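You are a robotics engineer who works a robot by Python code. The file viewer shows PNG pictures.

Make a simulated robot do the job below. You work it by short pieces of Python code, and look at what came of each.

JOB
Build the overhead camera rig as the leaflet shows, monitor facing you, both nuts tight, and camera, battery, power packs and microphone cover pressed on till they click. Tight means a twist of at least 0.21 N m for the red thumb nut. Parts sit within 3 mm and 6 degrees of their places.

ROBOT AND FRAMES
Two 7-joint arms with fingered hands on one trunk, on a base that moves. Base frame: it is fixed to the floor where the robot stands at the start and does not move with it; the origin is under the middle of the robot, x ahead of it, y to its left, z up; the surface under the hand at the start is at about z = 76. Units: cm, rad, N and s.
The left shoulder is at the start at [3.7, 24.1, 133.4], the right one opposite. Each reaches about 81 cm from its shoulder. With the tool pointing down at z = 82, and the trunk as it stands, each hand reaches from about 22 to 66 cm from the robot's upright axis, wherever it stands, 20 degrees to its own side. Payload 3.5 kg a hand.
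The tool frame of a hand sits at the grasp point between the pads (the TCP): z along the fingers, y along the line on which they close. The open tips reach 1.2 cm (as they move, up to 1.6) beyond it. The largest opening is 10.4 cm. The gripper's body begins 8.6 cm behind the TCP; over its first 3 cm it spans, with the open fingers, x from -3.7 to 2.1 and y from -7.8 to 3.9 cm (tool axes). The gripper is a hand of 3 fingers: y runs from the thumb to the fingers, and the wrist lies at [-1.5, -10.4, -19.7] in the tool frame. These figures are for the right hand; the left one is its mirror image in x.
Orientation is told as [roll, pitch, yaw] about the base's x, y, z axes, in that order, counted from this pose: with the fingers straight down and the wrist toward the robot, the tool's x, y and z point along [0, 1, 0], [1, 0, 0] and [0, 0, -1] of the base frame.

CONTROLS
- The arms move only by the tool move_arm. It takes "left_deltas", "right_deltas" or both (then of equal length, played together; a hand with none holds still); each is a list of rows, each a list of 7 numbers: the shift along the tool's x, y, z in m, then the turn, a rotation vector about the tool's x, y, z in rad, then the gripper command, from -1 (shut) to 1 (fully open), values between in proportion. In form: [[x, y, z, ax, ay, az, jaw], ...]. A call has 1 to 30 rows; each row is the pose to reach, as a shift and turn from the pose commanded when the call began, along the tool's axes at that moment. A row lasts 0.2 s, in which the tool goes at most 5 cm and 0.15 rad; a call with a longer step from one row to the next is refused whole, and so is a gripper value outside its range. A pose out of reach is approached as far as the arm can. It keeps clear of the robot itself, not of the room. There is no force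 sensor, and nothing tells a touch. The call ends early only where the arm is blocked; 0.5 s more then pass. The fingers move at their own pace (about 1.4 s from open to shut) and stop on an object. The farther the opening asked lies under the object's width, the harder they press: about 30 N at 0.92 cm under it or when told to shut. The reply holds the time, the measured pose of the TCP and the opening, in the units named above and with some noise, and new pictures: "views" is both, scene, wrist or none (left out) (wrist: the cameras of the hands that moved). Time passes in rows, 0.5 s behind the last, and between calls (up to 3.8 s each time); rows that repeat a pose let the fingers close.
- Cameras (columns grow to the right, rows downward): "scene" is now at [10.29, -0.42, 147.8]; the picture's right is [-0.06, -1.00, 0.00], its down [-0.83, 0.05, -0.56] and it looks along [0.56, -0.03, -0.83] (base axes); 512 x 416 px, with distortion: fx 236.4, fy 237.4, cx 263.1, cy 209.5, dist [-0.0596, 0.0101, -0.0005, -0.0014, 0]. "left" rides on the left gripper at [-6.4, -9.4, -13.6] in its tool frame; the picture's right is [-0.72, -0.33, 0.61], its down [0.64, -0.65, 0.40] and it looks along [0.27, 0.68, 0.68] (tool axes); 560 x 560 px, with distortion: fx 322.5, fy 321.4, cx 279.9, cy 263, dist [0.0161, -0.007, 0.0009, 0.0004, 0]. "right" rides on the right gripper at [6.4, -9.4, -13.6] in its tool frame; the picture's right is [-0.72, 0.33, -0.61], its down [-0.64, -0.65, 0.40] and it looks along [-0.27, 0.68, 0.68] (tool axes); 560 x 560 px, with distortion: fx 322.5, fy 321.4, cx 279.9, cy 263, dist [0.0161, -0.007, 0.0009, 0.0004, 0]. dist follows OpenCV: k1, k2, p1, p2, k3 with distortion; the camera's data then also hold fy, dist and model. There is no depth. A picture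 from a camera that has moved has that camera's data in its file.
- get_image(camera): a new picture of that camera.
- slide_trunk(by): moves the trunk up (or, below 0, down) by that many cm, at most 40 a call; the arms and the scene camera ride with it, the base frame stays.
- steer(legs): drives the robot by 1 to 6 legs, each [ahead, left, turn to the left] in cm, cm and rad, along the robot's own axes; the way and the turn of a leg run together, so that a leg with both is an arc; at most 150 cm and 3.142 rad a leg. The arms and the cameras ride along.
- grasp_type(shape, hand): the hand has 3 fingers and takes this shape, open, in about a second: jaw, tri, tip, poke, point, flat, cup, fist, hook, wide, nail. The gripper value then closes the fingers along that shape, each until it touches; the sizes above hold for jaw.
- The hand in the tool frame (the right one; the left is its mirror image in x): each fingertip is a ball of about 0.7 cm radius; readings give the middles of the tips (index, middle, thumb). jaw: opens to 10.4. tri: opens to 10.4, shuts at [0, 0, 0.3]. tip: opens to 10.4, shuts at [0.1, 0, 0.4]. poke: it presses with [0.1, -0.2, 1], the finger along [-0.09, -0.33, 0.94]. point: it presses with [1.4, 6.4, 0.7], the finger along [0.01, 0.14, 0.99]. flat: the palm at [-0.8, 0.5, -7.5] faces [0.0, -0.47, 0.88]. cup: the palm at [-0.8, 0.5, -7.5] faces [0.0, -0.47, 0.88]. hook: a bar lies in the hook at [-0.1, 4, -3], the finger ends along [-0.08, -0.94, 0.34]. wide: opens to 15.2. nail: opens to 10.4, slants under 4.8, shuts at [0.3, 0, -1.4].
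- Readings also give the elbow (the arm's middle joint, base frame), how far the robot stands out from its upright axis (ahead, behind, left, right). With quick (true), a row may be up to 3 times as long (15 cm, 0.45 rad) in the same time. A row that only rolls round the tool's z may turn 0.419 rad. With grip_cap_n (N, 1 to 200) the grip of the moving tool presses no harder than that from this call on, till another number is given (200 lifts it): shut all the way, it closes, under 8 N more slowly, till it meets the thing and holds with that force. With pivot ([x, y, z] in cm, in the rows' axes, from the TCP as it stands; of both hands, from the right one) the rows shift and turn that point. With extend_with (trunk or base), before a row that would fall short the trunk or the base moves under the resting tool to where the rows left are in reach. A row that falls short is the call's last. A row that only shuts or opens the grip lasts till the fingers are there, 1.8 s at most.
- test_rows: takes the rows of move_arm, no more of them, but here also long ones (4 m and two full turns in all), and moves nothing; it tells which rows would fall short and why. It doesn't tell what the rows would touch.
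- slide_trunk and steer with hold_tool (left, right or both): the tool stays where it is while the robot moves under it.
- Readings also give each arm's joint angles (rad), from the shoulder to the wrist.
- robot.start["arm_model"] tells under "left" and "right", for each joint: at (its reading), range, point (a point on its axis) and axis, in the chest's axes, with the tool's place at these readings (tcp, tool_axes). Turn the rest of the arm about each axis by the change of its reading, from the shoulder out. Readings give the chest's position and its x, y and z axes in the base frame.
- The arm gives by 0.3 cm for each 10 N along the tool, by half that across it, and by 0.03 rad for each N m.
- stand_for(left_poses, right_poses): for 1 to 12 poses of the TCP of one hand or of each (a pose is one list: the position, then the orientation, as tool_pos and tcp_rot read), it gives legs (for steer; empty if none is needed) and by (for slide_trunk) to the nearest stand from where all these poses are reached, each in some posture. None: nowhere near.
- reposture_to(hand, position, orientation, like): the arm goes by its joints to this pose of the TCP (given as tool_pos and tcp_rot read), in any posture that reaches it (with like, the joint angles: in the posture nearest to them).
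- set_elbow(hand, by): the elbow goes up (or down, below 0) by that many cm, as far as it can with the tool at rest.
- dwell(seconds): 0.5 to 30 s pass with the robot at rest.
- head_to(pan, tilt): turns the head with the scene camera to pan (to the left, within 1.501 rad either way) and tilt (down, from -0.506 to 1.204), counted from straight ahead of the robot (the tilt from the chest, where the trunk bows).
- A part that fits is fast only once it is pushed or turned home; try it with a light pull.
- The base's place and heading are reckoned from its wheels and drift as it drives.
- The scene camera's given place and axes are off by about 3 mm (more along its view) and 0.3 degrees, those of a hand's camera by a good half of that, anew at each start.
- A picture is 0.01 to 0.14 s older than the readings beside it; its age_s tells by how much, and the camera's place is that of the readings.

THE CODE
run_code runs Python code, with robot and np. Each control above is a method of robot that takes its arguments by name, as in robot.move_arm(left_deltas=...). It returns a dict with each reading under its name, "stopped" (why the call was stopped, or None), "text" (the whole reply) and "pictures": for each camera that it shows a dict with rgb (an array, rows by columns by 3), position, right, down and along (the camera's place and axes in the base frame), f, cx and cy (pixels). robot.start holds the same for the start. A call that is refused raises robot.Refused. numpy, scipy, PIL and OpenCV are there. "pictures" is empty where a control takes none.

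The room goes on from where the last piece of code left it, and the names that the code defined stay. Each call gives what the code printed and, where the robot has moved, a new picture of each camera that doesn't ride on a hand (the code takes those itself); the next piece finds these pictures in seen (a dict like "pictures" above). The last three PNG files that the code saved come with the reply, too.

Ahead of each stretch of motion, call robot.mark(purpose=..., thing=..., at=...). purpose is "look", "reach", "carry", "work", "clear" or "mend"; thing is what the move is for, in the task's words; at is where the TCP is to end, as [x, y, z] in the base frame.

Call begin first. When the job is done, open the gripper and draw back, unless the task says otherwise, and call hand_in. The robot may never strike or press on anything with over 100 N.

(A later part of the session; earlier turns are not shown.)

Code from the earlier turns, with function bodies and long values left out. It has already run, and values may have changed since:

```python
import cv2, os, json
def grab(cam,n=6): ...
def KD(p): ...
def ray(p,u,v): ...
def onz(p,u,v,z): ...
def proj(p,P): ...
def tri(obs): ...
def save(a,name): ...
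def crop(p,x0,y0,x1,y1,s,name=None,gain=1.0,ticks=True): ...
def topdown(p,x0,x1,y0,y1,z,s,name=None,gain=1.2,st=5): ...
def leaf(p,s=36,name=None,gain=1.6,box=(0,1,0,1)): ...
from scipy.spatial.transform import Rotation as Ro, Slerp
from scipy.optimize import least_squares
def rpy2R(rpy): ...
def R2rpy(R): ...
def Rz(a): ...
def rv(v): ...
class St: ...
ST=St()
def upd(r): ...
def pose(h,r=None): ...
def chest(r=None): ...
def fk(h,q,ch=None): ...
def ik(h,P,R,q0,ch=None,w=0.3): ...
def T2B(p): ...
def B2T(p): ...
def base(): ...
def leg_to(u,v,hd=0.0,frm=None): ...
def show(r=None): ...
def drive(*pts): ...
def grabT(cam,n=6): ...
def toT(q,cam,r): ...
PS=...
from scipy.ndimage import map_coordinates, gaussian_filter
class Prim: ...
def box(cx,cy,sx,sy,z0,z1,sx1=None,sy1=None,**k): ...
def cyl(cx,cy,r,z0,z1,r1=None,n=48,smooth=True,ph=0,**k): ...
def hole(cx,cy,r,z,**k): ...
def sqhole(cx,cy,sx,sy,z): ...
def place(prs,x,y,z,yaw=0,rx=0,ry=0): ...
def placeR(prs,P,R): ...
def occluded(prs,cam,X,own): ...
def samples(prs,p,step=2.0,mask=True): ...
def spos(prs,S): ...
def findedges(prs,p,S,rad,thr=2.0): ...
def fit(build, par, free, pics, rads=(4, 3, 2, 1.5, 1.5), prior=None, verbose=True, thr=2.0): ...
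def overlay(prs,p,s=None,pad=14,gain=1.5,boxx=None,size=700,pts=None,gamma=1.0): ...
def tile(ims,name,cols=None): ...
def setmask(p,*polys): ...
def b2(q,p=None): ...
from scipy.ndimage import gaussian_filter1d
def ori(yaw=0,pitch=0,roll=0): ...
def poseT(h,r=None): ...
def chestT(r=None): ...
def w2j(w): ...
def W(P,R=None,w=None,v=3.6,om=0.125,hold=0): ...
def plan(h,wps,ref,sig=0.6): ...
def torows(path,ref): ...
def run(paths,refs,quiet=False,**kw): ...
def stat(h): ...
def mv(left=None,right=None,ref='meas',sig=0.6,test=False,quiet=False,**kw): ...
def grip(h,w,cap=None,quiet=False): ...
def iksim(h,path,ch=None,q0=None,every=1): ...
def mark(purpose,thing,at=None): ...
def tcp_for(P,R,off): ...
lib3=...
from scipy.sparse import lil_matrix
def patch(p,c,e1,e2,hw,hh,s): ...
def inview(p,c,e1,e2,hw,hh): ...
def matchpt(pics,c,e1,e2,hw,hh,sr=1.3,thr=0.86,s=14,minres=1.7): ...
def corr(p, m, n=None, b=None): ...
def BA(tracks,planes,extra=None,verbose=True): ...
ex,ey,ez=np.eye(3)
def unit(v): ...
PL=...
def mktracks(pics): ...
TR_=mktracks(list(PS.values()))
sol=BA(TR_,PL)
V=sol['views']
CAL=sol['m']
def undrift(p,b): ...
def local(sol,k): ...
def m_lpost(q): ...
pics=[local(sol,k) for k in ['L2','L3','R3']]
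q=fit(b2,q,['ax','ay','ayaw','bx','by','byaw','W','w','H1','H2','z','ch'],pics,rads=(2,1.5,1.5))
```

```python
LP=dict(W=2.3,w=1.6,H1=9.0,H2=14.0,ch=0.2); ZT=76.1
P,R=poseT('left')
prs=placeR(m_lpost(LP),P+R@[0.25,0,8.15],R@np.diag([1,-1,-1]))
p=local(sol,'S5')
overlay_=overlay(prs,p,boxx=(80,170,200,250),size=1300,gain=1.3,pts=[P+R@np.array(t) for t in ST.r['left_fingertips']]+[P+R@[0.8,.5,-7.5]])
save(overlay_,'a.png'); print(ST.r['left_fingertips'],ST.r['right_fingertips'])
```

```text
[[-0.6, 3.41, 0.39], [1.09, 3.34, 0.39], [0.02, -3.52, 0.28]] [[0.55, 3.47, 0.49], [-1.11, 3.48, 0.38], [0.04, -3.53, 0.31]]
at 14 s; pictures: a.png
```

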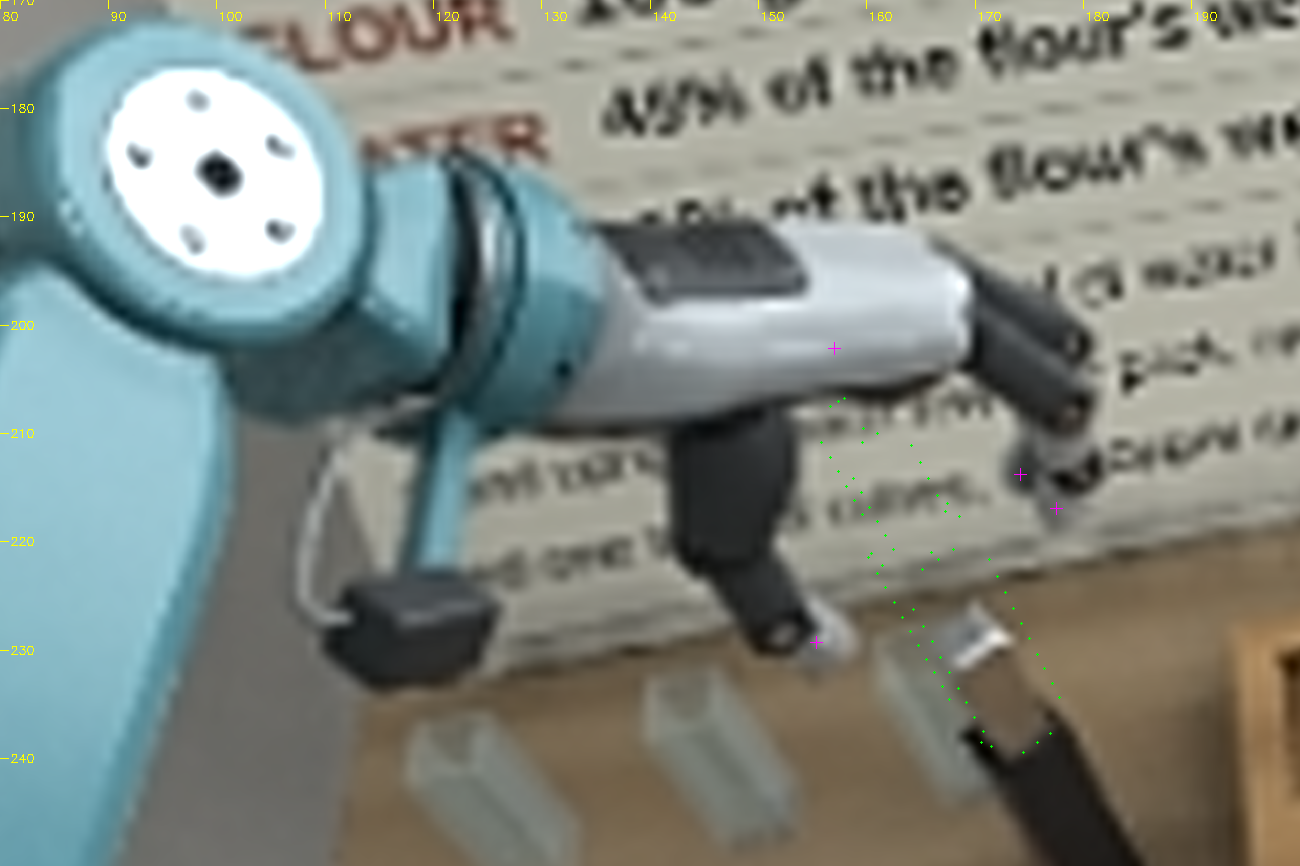

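```python
def pic(cam,name=None,n=6):
    p=grabT(cam,n); name=name or '%s%d'%(cam[0].upper(),100+len(PS)); p['name']=name; p['stand']=tuple(np.round(p['r']['robot x, y, heading'][:2],0)); PS[name]=p
    return corr(p,CAL[cam])
RB=ori(q['byaw']); PB=tcp_for([q['bx'],q['by'],84.55],RB,[0.25,0,0])
mark('reach','far lower post',PB)
mv(left=[W(PB+[0,0,6],RB,5.0,v=2.5),W(PB,w=4.2,v=2.2)],ref='cmd')
p0=pic('left','L4')
grip('left',0.8,cap=20)
p1=pic('left','L5')
tile([overlay(b2(q),p,boxx=(200,220,420,440),size=800,gain=1.6) for p in [p0,p1]],'b.png',2)
```

```text
left t=15.3 [57.584 77.535 84.46 ] rpy [ -0.057   0.    -57.124] dev [ 0.154  0.155 -0.09 ] drot(mrad) [-1.  1.  2.] w 4.22 elb [ 26.  90. 111.] q [ 0.71  0.17 -0.35  0.8   0.91 -1.03 -1.06]
left t=16.7 [57.574 77.534 84.44 ] rpy [ -0.057   0.    -57.124] dev [ 0.144  0.154 -0.11 ] drot(mrad) [-1.  1.  2.] w 2.01 elb [ 26.  90. 111.] q [ 0.7   0.17 -0.35  0.8   0.91 -1.03 -1.06]
tips [[-0.66, 1.57, 0.44], [1.17, 1.68, 0.28], [0.02, -1.63, 0.21]]
at 17 s; pictures: scene, b.png
```

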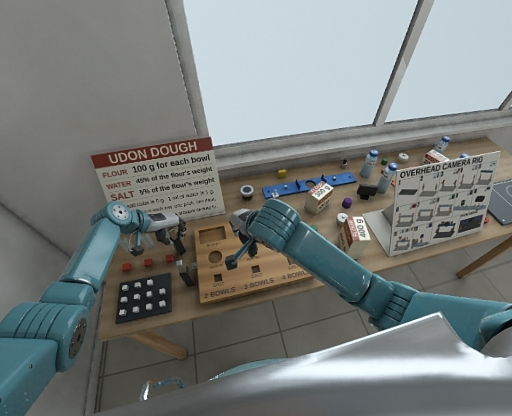

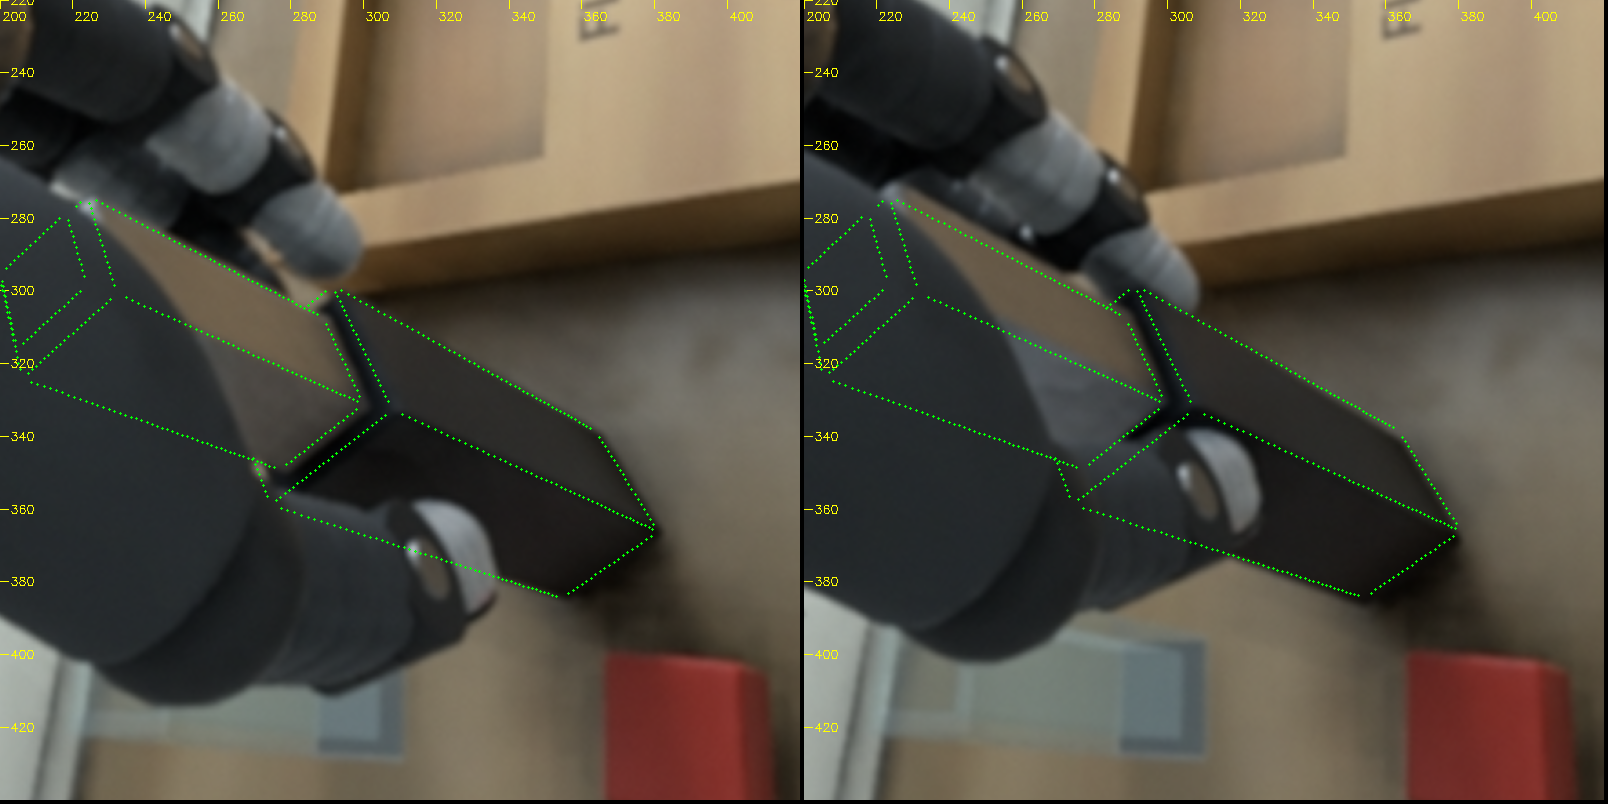

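```python
RA=ori(q['ayaw']); PA=tcp_for([q['ax'],q['ay'],84.55],RA,[-0.25,0,0])
mark('reach','near lower post',PA)
mv(left=[W(PB+[0,0,9],v=2.5),W([48,96,101],ori(-0.55))],right=[W(None,hold=4),W([45,70,96],ori(0.05),5.0,v=3),W(PA+[0,0,8.5],RA,4.8,v=3)],ref='cmd')
p0=pic('right','R6');p1=pic('left','L6')
def bA(q,p=None): return place(m_lpost(LP),q['ax'],q['ay'],q['z'],q['ayaw'])
qa=fit(bA,q,['ax','ay','ayaw','z'],[p0])
tile([overlay(bA(qa),p0,size=800,gain=1.3),crop(p1,0,0,560,560,1.43,gain=1.4)],'b.png',2)
```

```text
left t=19.7 [ 47.976  96.02  101.03 ] rpy [  0.      0.172 -31.685] dev [-0.024  0.02   0.03 ] drot(mrad) [ 2.  3. -3.] w 1.94 elb [ 14. 104. 110.] q [ 0.27  0.63  0.06  1.82  0.94 -1.44 -0.4 ]
right t=19.7 [45.987 75.589 93.1  ] rpy [ 0.115 -0.172 -1.146] dev [0.207 0.131 0.05 ] drot(mrad) [ 2. -3.  0.] w 4.82 elb [ 25.  48. 113.] q [ 0.79 -0.26 -1.28  1.18  0.02 -1.46  1.3 ]
fit: ax=45.540(0.027), ay=75.468(0.020), ayaw=-0.044(0.008), z=76.343(0.060) | rms 0.28 n 269
at 20 s; pictures: scene, b.png
```

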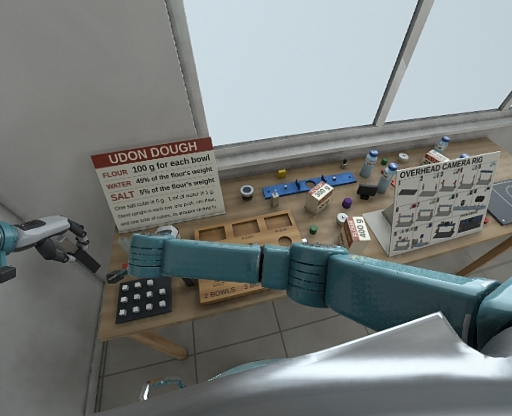

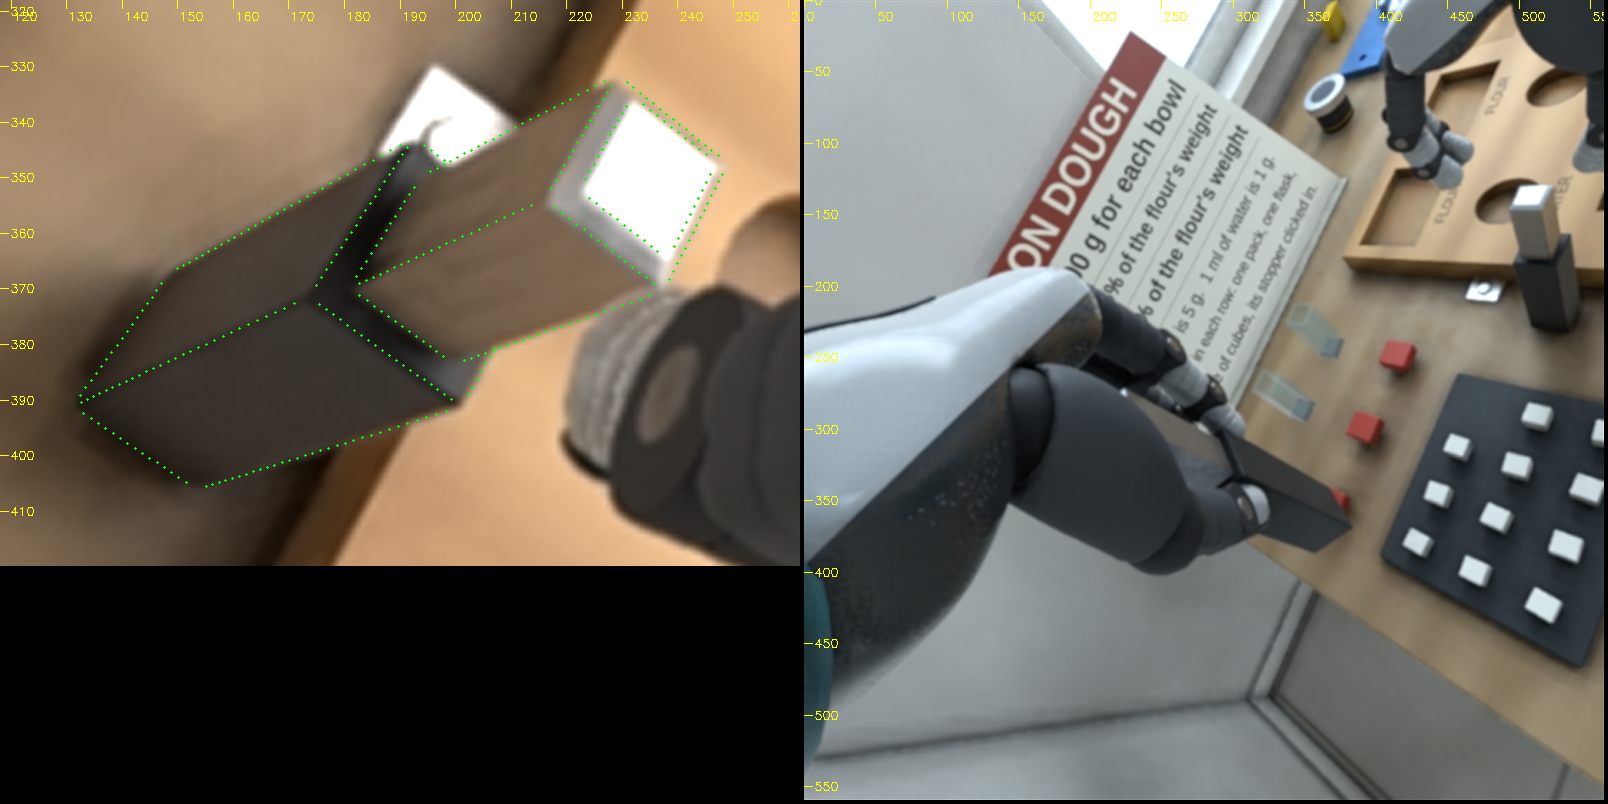

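```python
RA=ori(-0.03); PA=tcp_for([45.72,75.3,84.55],RA,[-0.25,0,0])-[0.1,0.05,0]
mv(right=[W(PA+[0,0,6],RA,4.8,v=2.5),W(PA,w=4.2,v=2.2)],ref='cmd')
p0=pic('right','R7');pic('left','L7')
grip('right',0.8,cap=20)
p1=pic('right','R8')
tile([overlay(bA(qa),p,boxx=(140,220,360,440),size=800,gain=1.3) for p in [p0,p1]],'b.png',2)
```

```text
right t=21.6 [45.873 75.614 84.64 ] rpy [ 0.115 -0.115 -1.49 ] dev [0.246 0.114 0.09 ] drot(mrad) [ 2. -2.  4.] w 4.24 elb [ 25.  50. 114.] q [ 0.85 -0.32 -1.58  0.84  0.17 -1.17  1.52]
right t=23.0 [45.854 75.602 84.62 ] rpy [ 0.115 -0.229 -1.49 ] dev [0.227 0.102 0.07 ] drot(mrad) [ 2. -4.  4.] w 1.96 elb [ 25.  50. 114.] q [ 0.85 -0.32 -1.58  0.84  0.16 -1.17  1.53]
tips [[0.61, 1.5, 0.43], [-1.06, 1.6, 0.4], [0.05, -1.69, 0.14]]
at 23 s; pictures: scene, b.png
```

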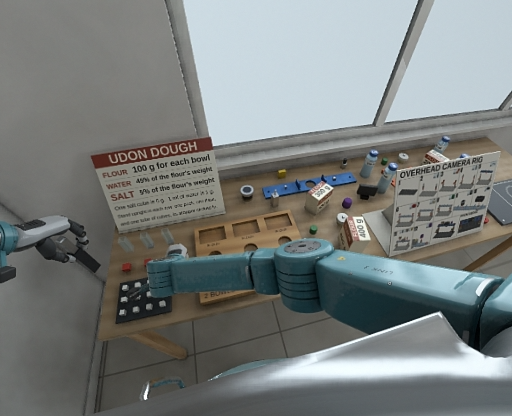

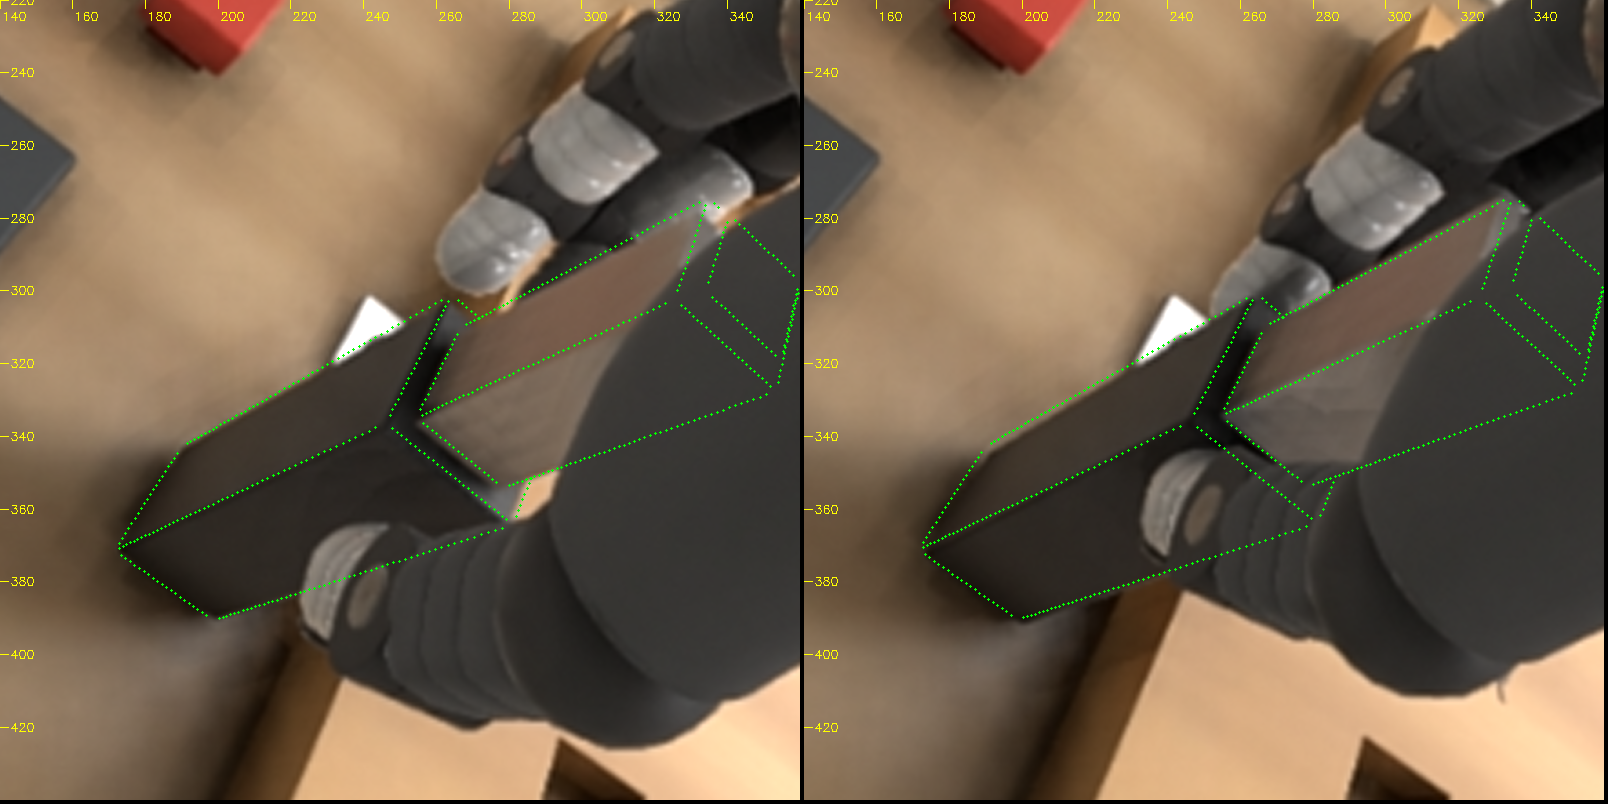

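```python
mark('carry','lower posts',[52.6,-45.7,90])
mv(left=[W(None,hold=5),W([38,80,102],ori(0),v=2.5)],right=[W(PA+[0,0,8],v=2.5),W([42,62,100],ori(0)),W([38,44,102],ori(0))],ref='cmd')
pic('left','L9');pic('right','R9')
drive((2,-63.7,0))
upd(robot.head_to(pan=0.15,tilt=0.95))
s=pic('scene','S10',10);l=pic('left','L10');r_=pic('right','R10')
crop(s,0,90,512,330,3,'a.png',1.2);tile([crop(p,0,0,560,560,1.5,gain=1.3) for p in [l,r_]],'b.png')
```

```text
left t=26.5 [ 37.954  79.959 102.03 ] rpy [0.115 0.344 0.057] dev [-0.046 -0.041  0.03 ] drot(mrad) [2. 6. 1.] w 1.83 elb [  9.  93. 104.] q [ 0.07  0.26 -0.32  2.45  0.01 -1.79  0.42]
right t=26.5 [ 38.235  44.011 102.04 ] rpy [-0.229 -0.115  0.115] dev [0.235 0.011 0.04 ] drot(mrad) [-4. -2.  2.] w 1.84 elb [ 22.  15. 121.] q [ 0.97  0.94 -1.39  2.44  0.42 -1.54  1.43]
t 32.8 baseT [  2.115 -68.137] -0.011 chest [  3.987 -68.27  133.3  ] out [41.9, 24.0, 37.4, 53.2]
  left T [ 38.506 -50.457 101.96 ] rpyT(deg) [ 0.057 -0.057 -0.573] w 1.83 elb [  9.948 -37.265 104.22 ] q [0.066, 0.267, -0.323, 2.454, 0.012, -1.778, 0.422]
  right T [ 38.399 -86.446 101.98 ] rpyT(deg) [ 0.    -0.057 -0.344] w 1.86 elb [  21.542 -114.971  121.39 ] q [0.972, 0.934, -1.389, 2.436, 0.421, -1.541, 1.435]
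at 34 s; pictures: scene, a.png, b.png
```

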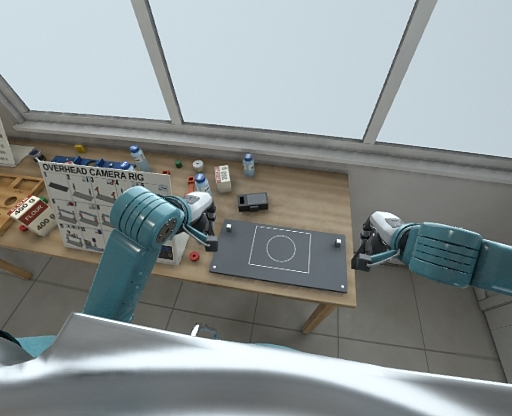

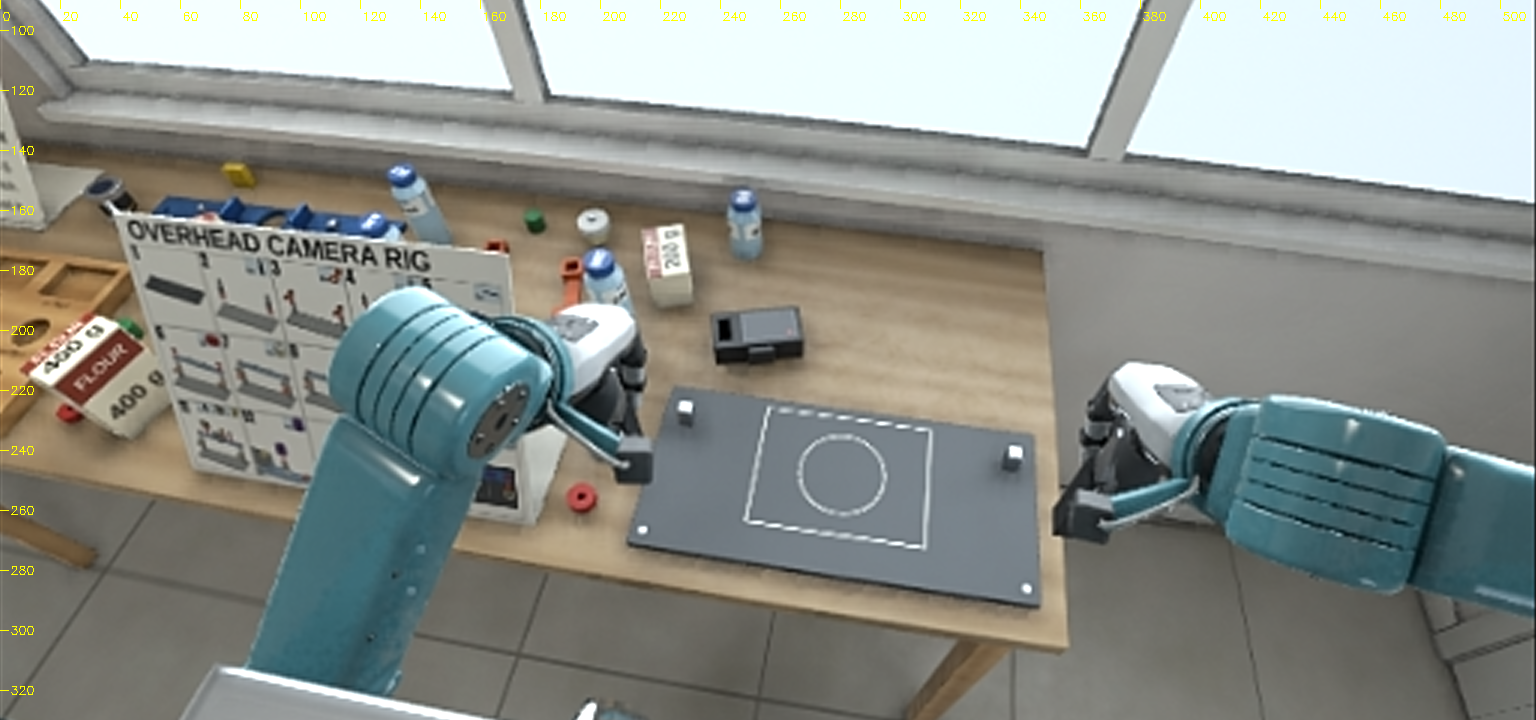

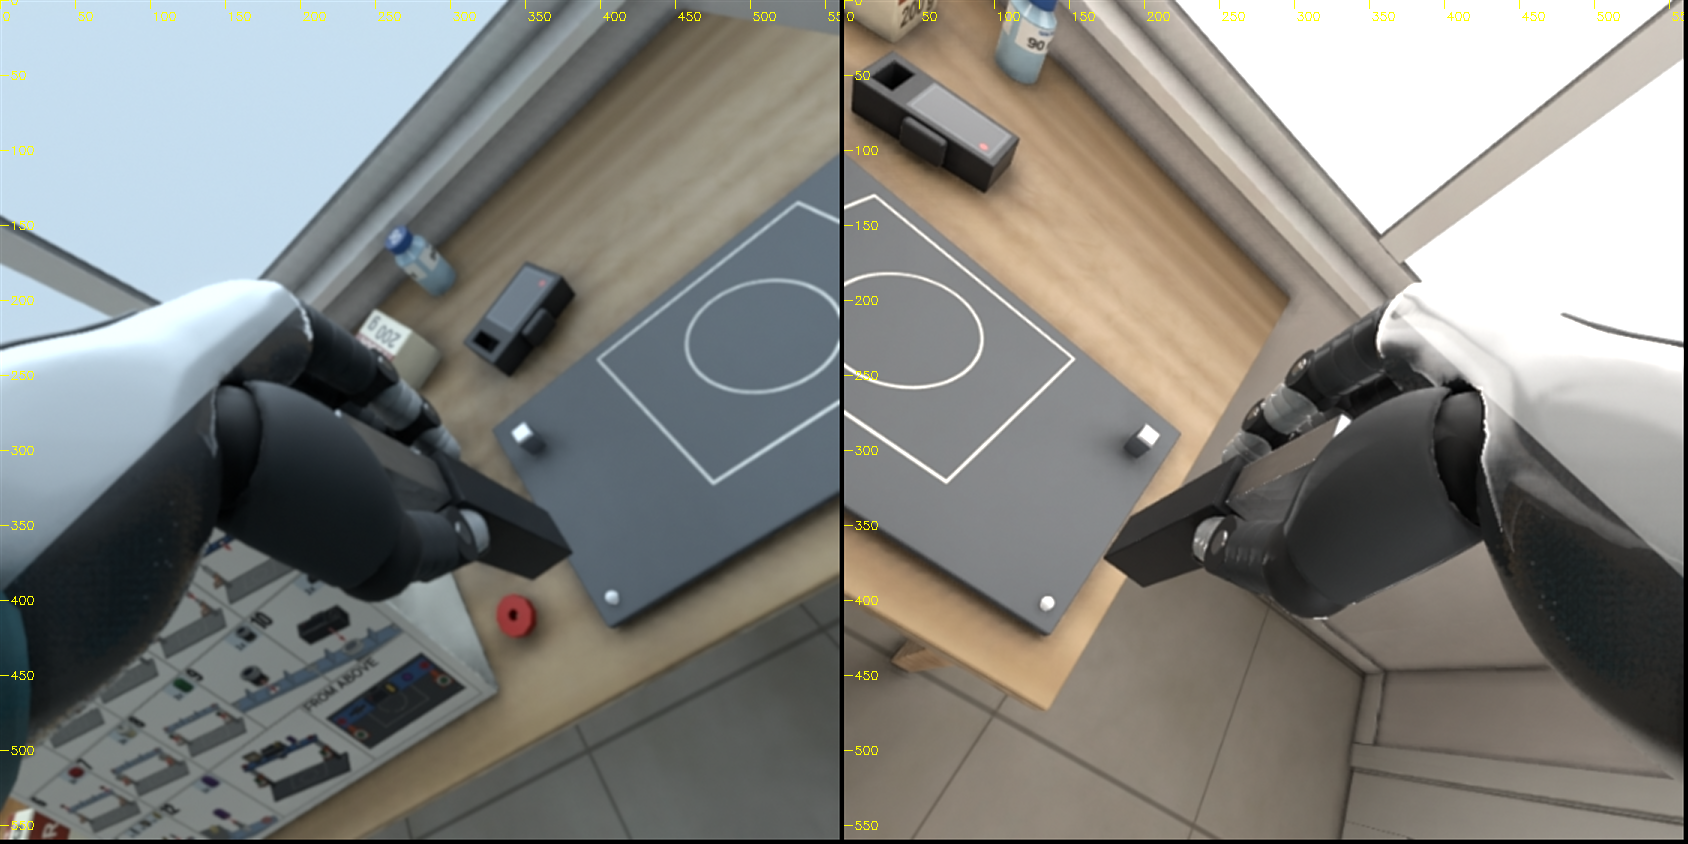

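```python
lib4=r'''
def ridge(pr): pr.ridge=True; return pr
_fe=findedges if not hasattr(findedges,'wrapped') else findedges.wrapped
def findedges(prs,p,S,rad,thr=2.0):
    q,nr,w=_fe(prs,p,S,rad,thr)
    rg=np.array([getattr(pr,'ridge',False) for pr in prs])[S[:,0].astype(int)]
    if rg.any():
        X,_=spos(prs,S[rg]); uv=proj(p,X); n=nr[rg]; tg=np.c_[n[:,1],-n[:,0]]
        ss=np.arange(-rad-2,rad+2.01,0.25)
        if 'sg' not in p: p['sg']=gaussian_filter(p['rgb'].mean(2).astype(np.float32),0.8)
        prof=0
        for o in (-0.8,0,0.8):
            Q=uv[:,None,:]+n[:,None,:]*ss[None,:,None]+tg[:,None,:]*o
            prof=prof+map_coordinates(p['sg'],[Q[...,1],Q[...,0]],order=1,mode='nearest')/3
        prof=gaussian_filter1d(prof,2,axis=1)
        g=prof[:,8:-8]-np.maximum(prof[:,:-16],prof[:,16:])*0.5-0.25*(prof[:,:-16]+prof[:,16:]); s2=ss[8:-8]
        g2=prof[:,8:-8]-0.5*(prof[:,:-16]+prof[:,16:])
        i=np.clip(g2.argmax(1),1,len(s2)-2); a=np.arange(len(uv)); den=g2[a,i-1]-2*g2[a,i]+g2[a,i+1]
        dd=np.clip(0.5*(g2[a,i-1]-g2[a,i+1])/np.minimum(den,-1e-6),-1,1)
        q[rg]=uv+n*(s2[i]+0.25*dd)[:,None]; w[rg]=(g[a,i]>3)*np.sqrt(S[rg,4])*1.5
    return q,nr,w
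findedges.wrapped=_fe
def m_plate(q,pegs=(1,-1)):
    o=[box(q['pcx'],0,q['psx'],q['psy'],-q['pt'],0,use='t'),ridge(sqhole(q['rcx'],0,q['rsx'],q['rsy'],0.0)),ridge(hole(q['rcx'],0,q['cr'],0.0,n=96))]
    for s in pegs:
        y=s*q['pd']; w=q['pw']; H=q['ph']; c=q['pch']
        o+=[box(0,y,w,w,0,H-c,use='tv'),box(0,y,w,w,H-c,H,w-2*c,w-2*c,use='t')]
    return o
'''
open('lib4.py','w').write(lib4); exec(lib4)
for nm,p,uv in [('rect',l,[(398.5,239.5),(532,135),(476,322)]),('rect',r_,[(20.5,130),(153,239),(68,321.5)]),('cor',l,[(329,286),(408,417)]),('cor',r_,[(224,289.5),(135.5,422.5)])]:
    print(nm,[onz(p,u,v,77.1) for u,v in uv])
print(tri([(l,398.5,239.5),(s,255.5,225.5)]),tri([(l,532,135),(r_,153,239)]),tri([(l,398.5,239.5),(r_,20.5,130)]))
print(tri([(l,347.5,288.5),(s,228.3,225.5)]),tri([(r_,204,290.5),(s,338.3,240.7)]))
```

```text
rect [array([ 56.034, -58.828,  77.1  ]), array([ 55.519, -77.943,  77.1  ]), array([ 41.72 , -58.495,  77.1  ])]
rect [array([ 56.11 , -58.596,  77.1  ]), array([ 55.619, -77.722,  77.1  ]), array([ 41.255, -77.437,  77.1  ])]
cor [array([ 57.49 , -47.136,  77.1  ]), array([ 37.713, -46.722,  77.1  ])]
cor [array([ 56.391, -89.644,  77.1  ]), array([ 36.669, -89.066,  77.1  ])]
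(array([ 55.198, -58.717,  78.48 ]), [array([-0.8, -0.4]), array([0.1, 0.3])]) (array([ 55.308, -77.746,  77.481]), [array([-0.3, -0.2]), array([-0.2,  0.2])]) (array([ 55.819, -58.81 ,  77.464]), [array([-0.1, -0.2]), array([-0.2,  0.2])])
(array([ 52.869, -49.852,  80.44 ]), [array([-0.2, -0. ]), array([0. , 0.1])]) (array([ 52.898, -86.899,  78.92 ]), [array([-0.6,  0.3]), array([ 0.2, -0.2])])
at 34 s; pictures: none, as the robot has not moved
```

```python
def fitv(build,par,free,pics,rads=(4,3,2,1.5,1.5),prior=None,sn=(.07,.0018),verbose=True,thr=2.0,wt=1.0):
    # like fit, but every view also gets its own small pose correction; returns par and the corrected views
    par=dict(par); nf=len(free); x0=np.r_[[par[k] for k in free],np.zeros(6*len(pics))]; x=x0.copy(); prior=prior or {}
    pw=np.r_[[1/prior.get(k,100.) for k in free],np.tile([1/sn[0]]*3+[1/sn[1]]*3,len(pics))]*0.5
    for rad in rads:
        obs=[]; par.update(zip(free,x[:nf]))
        for i,p in enumerate(pics):
            pc=corr(p,x[nf+6*i:nf+6*i+6]); prs=build(par,pc); S=samples(prs,pc)
            if len(S)==0: continue
            qq,nr,w=findedges(prs,pc,S,rad,thr)
            for k in('sm','sg'):
                if k in pc: p[k]=pc[k]
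            obs.append((i,p,S,qq,nr,w*p.get('w',1)*wt))
        def f(x):
            pp=dict(par); pp.update(zip(free,x[:nf])); out=[]
            for i,p,S,qq,nr,w in obs:
                pc=corr(p,x[nf+6*i:nf+6*i+6]); X,_=spos(build(pp,pc),S); out.append(((proj(pc,X)-qq)*nr).sum(1)*w)
            e=np.concatenate(out); c=max(0.35,rad/4)
            return np.r_[np.sign(e)*c*np.sqrt(np.log1p((e/c)**2)),(x-x0)*pw]
        s=least_squares(f,x,max_nfev=12,x_scale='jac'); x=s.x
    par.update(zip(free,[float(v) for v in x[:nf]]))
    if verbose:
        sd=np.sqrt(np.diag(np.linalg.inv(s.jac.T@s.jac)))*0.5
        print('fit:',', '.join('%s=%.3f(%.3f)'%(k,v,e) for k,v,e in zip(free,x,sd)),'| rms %.2f n %d'%(np.sqrt(np.mean(s.fun**2)),len(s.fun)))
        for i,p in enumerate(pics): print('   ',p.get('name'),x[nf+6*i:nf+6*i+3],np.round(x[nf+6*i+3:nf+6*i+6]*1e3,1))
    return par,[corr(p,x[nf+6*i:nf+6*i+6]) for i,p in enumerate(pics)]
PQ=dict(x=52.9,y=-68.25,z=77.3,yaw=-0.026,pcx=-5.95,psx=19.7,psy=42.3,pt=1.0,rcx=-4.3,rsx=14.2,rsy=19.0,cr=4.9,pd=18.3,pw=1.6,ph=3.0,pch=0.2)
def bP(q,p=None): return place(m_plate(q),q['x'],q['y'],q['z'],q['yaw'])
HM={'left':[(0,230),(150,186),(200,188),(230,215),(300,270),(312,300),(385,366),(357,390),(290,395),(260,403),(200,385),(145,355),(0,520)],
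    'right':[(560,225),(400,186),(360,190),(330,225),(270,262),(250,300),(170,370),(198,394),(280,412),(330,415),(425,365),(560,520)]}
setmask(l,HM['left']);setmask(r_,HM['right'])
tile([overlay(bP(PQ),p,size=800,gain=1.3) for p in [l,r_,s]],'a.png',2)
```

```text
at 34 s; pictures: a.png
```

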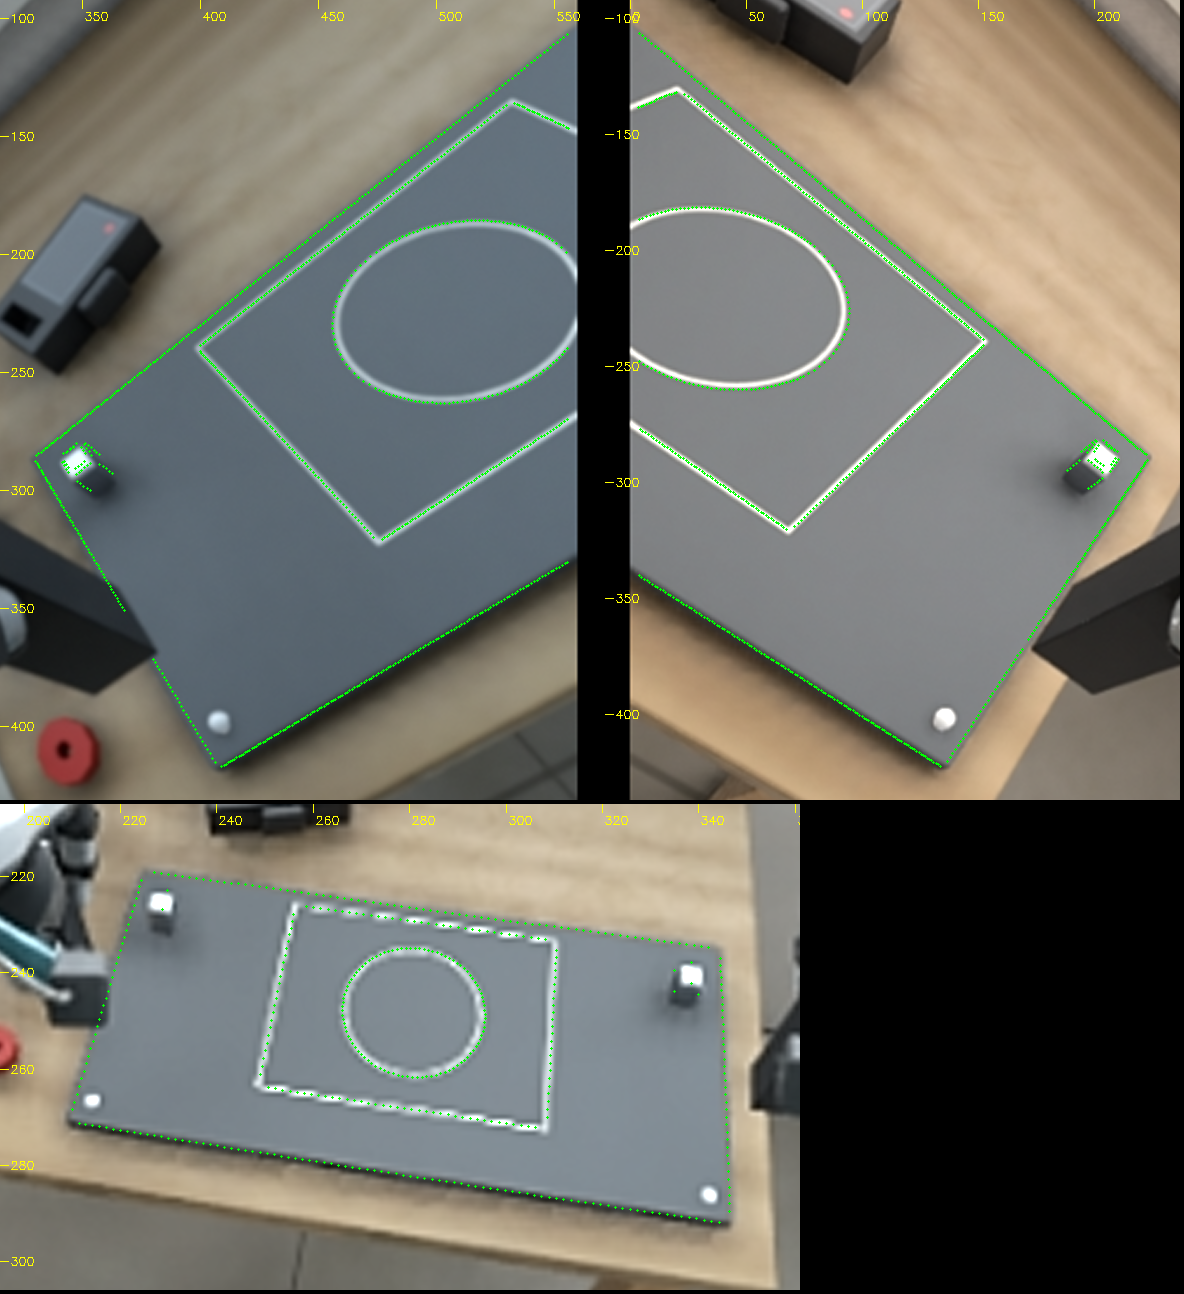

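```python
PQ,vs=fitv(bP,PQ,['x','y','z','yaw','pcx','psx','psy','rcx','rsx','rsy','cr','pd','ph'],[l,r_,s],rads=(2.5,2,1.5,1.2))
# in-hand poses: the part is given in the tool frame, the tool is derived from the camera
def toolof(p):
    t,M=MOUNTC[p['cam']]; C=np.c_[p['right'],p['down'],p['along']]; R=C@M.T
    return p['position']-R@t,R
def setmount():
    global MOUNTC; MOUNTC={}
    for h in ['left','right']:
        ps=[p for p in PS.values() if p['cam']==h]; t=[];M=[]
        for p in ps:
            pc=corr(p,CAL[h]); P,R=poseT(h,p['r']); t.append(R.T@(pc['position']-P)); M.append(R.T@np.c_[pc['right'],pc['down'],pc['along']])
        MOUNTC[h]=(np.mean(t,0),Ro.from_matrix(np.array(M)).mean().as_matrix()); print(h,MOUNTC[h][0],np.std(t,0),len(t))
setmount()
FL=np.diag([1.,-1,-1])
def inhand(g): return np.array([g['tx'],g['ty'],g['tz']]),rv([g['rx'],g['ry'],0])@Rz(g['rz'])@FL
def held(model):
    def b(g,p):
        P,R=toolof(p); t,M=inhand(g); return placeR(model(g),P+R@t,R@M)
    return b
TM={'left':[(0,230),(150,186),(200,188),(222,262),(240,292),(262,335),(300,338),(315,335),(328,350),(325,372),(290,395),(260,403),(200,385),(145,355),(0,520)],
    'right':[(560,225),(400,186),(360,190),(340,262),(322,292),(298,343),(255,342),(238,343),(228,360),(234,378),(280,412),(330,415),(425,365),(560,520)]}
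def cp(name,mask=None):
    p=corr(PS[name],CAL[PS[name]['cam']]); p['mask']=None
    if mask is not None: setmask(p,mask)
    return p
G={}
ims=[]
for h,ns,sx in [('left',['L5','L6','L9','L10'],.25),('right',['R8','R9','R10'],-.25)]:
    g=dict(LP,tx=sx,ty=0,tz=8.45,rx=0,ry=0,rz=0)
    for n in ns:
        p=cp(n,TM[h]); g=fit(held(m_lpost),g,['tx','ty','tz','rx','ry','rz'],[p],prior=dict(tz=0.08,ty=0.1,tx=0.2),rads=(3,2,1.5,1.2))
    G[h]=g; ims.append(overlay(held(m_lpost)(g,p),p,size=800,gain=1.6))
tile(ims,'a.png')
```

```text
fit: x=52.926(0.293), y=-68.246(0.057), z=77.517(0.130), yaw=-0.024(0.001), pcx=-5.933(0.284), psx=19.727(0.054), psy=42.726(0.114), rcx=-4.428(0.284), rsx=14.161(0.039), rsy=18.928(0.049), cr=4.703(0.013), pd=18.525(0.099), ph=2.284(0.436) | rms 0.12 n 1669
    L10 [0.056 0.027 0.012] [ 0.7 -0.3 -1.9]
    R10 [ 0.016 -0.068 -0.005] [-2.2  0.5  0.2]
    S10 [ 0.011  0.009 -0.022] [-0.   0.9 -0.7]
left [ -6.523  -9.238 -13.607] [0.06  0.046 0.057] 10
right [  6.205  -9.042 -13.367] [0.044 0.089 0.063] 9
fit: tx=0.235(0.018), ty=-0.116(0.025), tz=8.370(0.061), rx=0.020(0.004), ry=0.019(0.002), rz=0.003(0.005) | rms 0.18 n 236
fit: tx=0.065(0.017), ty=-0.193(0.021), tz=8.369(0.058), rx=0.025(0.003), ry=-0.001(0.002), rz=0.001(0.005) | rms 0.19 n 235
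fit: tx=0.203(0.024), ty=-0.080(0.041), tz=8.372(0.073), rx=0.004(0.004), ry=0.011(0.003), rz=0.008(0.005) | rms 0.19 n 226
fit: tx=0.197(0.016), ty=-0.108(0.020), tz=8.346(0.056), rx=0.006(0.003), ry=0.013(0.002), rz=-0.005(0.005) | rms 0.16 n 227
fit: tx=-0.268(0.019), ty=-0.321(0.029), tz=8.420(0.065), rx=0.013(0.004), ry=-0.013(0.002), rz=0.038(0.004) | rms 0.23 n 265
fit: tx=-0.015(0.014), ty=-0.401(0.019), tz=8.373(0.051), rx=0.016(0.003), ry=0.016(0.002), rz=0.031(0.004) | rms 0.18 n 266
fit: tx=-0.221(0.015), ty=-0.336(0.019), tz=8.309(0.054), rx=0.003(0.003), ry=-0.010(0.002), rz=0.048(0.004) | rms 0.19 n 260
at 34 s; pictures: a.png
```

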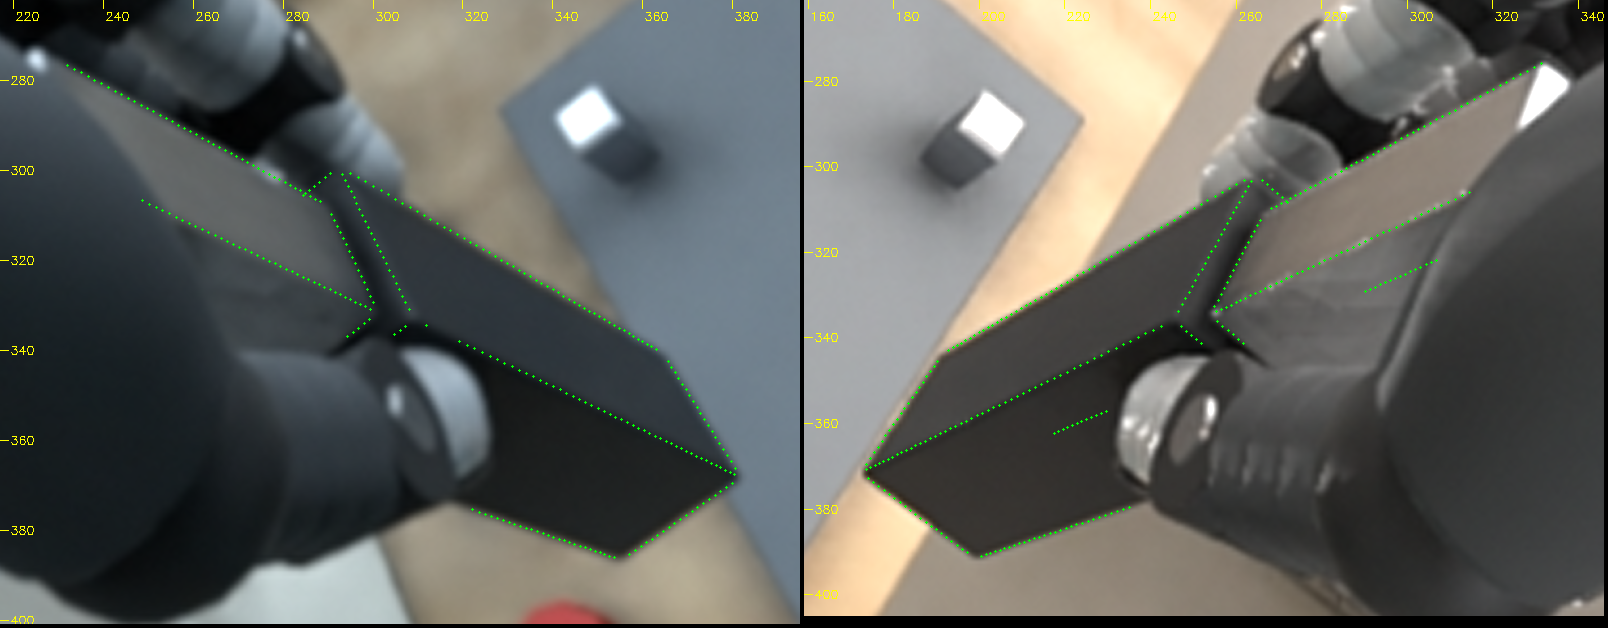

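```python
def _edges(s,cam):
    N,d=s.faces(); fr=(N@cam-d)>0; n=s.n; E=[]
    for i in range(n):
        j=(i+1)%n
        if s.hole:
            if fr[n+1]: E.append((n+i,n+j))
            continue
        if 'b' in s.use and (fr[i] or fr[n]): E.append((i,j))
        if 't' in s.use and (fr[i] or fr[n+1]): E.append((n+i,n+j))
        if 'v' in s.use:
            a,b=fr[i],fr[(i-1)%n]
            if (a!=b) or (a and b and not s.smooth): E.append((i,n+i))
    return E
Prim.edges=_edges
def m_plate(q,pegs=(1,-1)):
    o=[box(q['pcx'],0,q['psx'],q['psy'],-q['pt'],0,use='t'),ridge(sqhole(q['rcx'],0,q['rsx'],q['rsy'],0.0)),ridge(hole(q['rcx'],0,q['cr'],0.0,n=96))]
    for s in pegs:
        y=s*q['pd']; w=q['pw']; H=q['ph']; c=q['pch']
        o+=[box(0,y,w,w,0,H-c,use='btv'),box(0,y,w,w,H-c,H,w-2*c,w-2*c,use='')]
    return o
PQ.update(ph=2.5,pw=1.5)
PQ,vs=fitv(bP,PQ,['x','y','z','yaw','pcx','psx','psy','rcx','rsx','rsy','cr','pd','ph','pw'],[l,r_,s],rads=(2.5,2,1.5,1.2))
ims=[]
for p,sg in zip(vs,(1,-1)):
    u,v=proj(p,[PQ['x'],PQ['y']+sg*18.4,78.7]); ims.append(overlay(bP(PQ),p,boxx=(u-25,v-25,u+25,v+25),size=600,gain=1.2))
for h,ns,sx in [('left',['L5','L6','L9','L10'],.25),('right',['R8','R9','R10'],-.25)]:
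    g=dict(LP,tx=sx,ty=0,tz=8.45,rx=0,ry=0,rz=0)
    for n in ns:
        p=cp(n,TM[h]); g=fit(held(m_lpost),g,['tx','ty','tz','rx','ry','rz'],[p],prior=dict(tz=0.08,ty=0.1,tx=0.2),rads=(3,2,1.5,1.2))
    G[h]=g; ims.append(overlay(held(m_lpost)(g,p),p,size=800,gain=1.6))
tile(ims,'a.png',2)
```

```text
fit: x=52.673(0.136), y=-68.240(0.056), z=77.523(0.131), yaw=-0.024(0.001), pcx=-5.682(0.099), psx=19.724(0.054), psy=42.720(0.115), rcx=-4.177(0.099), rsx=14.159(0.039), rsy=18.925(0.049), cr=4.703(0.013), pd=18.366(0.062), ph=2.835(0.154), pw=1.389(0.043) | rms 0.11 n 1643
    L10 [0.056 0.025 0.011] [ 0.7 -0.3 -1.8]
    R10 [ 0.015 -0.067 -0.006] [-2.2  0.5  0.2]
    S10 [ 0.011  0.009 -0.02 ] [-0.   0.9 -0.7]
fit: tx=0.235(0.018), ty=-0.116(0.025), tz=8.370(0.061), rx=0.020(0.004), ry=0.019(0.002), rz=0.003(0.005) | rms 0.18 n 236
fit: tx=0.065(0.017), ty=-0.193(0.021), tz=8.369(0.058), rx=0.025(0.003), ry=-0.001(0.002), rz=0.001(0.005) | rms 0.19 n 235
fit: tx=0.203(0.024), ty=-0.080(0.041), tz=8.372(0.073), rx=0.004(0.004), ry=0.011(0.003), rz=0.008(0.005) | rms 0.19 n 226
fit: tx=0.197(0.016), ty=-0.108(0.020), tz=8.346(0.056), rx=0.006(0.003), ry=0.013(0.002), rz=-0.005(0.005) | rms 0.16 n 227
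fit: tx=-0.268(0.019), ty=-0.321(0.029), tz=8.421(0.065), rx=0.013(0.004), ry=-0.013(0.002), rz=0.038(0.004) | rms 0.24 n 244
fit: tx=-0.015(0.014), ty=-0.401(0.019), tz=8.373(0.051), rx=0.016(0.003), ry=0.016(0.002), rz=0.031(0.004) | rms 0.19 n 243
fit: tx=-0.221(0.015), ty=-0.336(0.019), tz=8.310(0.054), rx=0.003(0.003), ry=-0.010(0.002), rz=0.048(0.004) | rms 0.19 n 241
at 34 s; pictures: a.png
```

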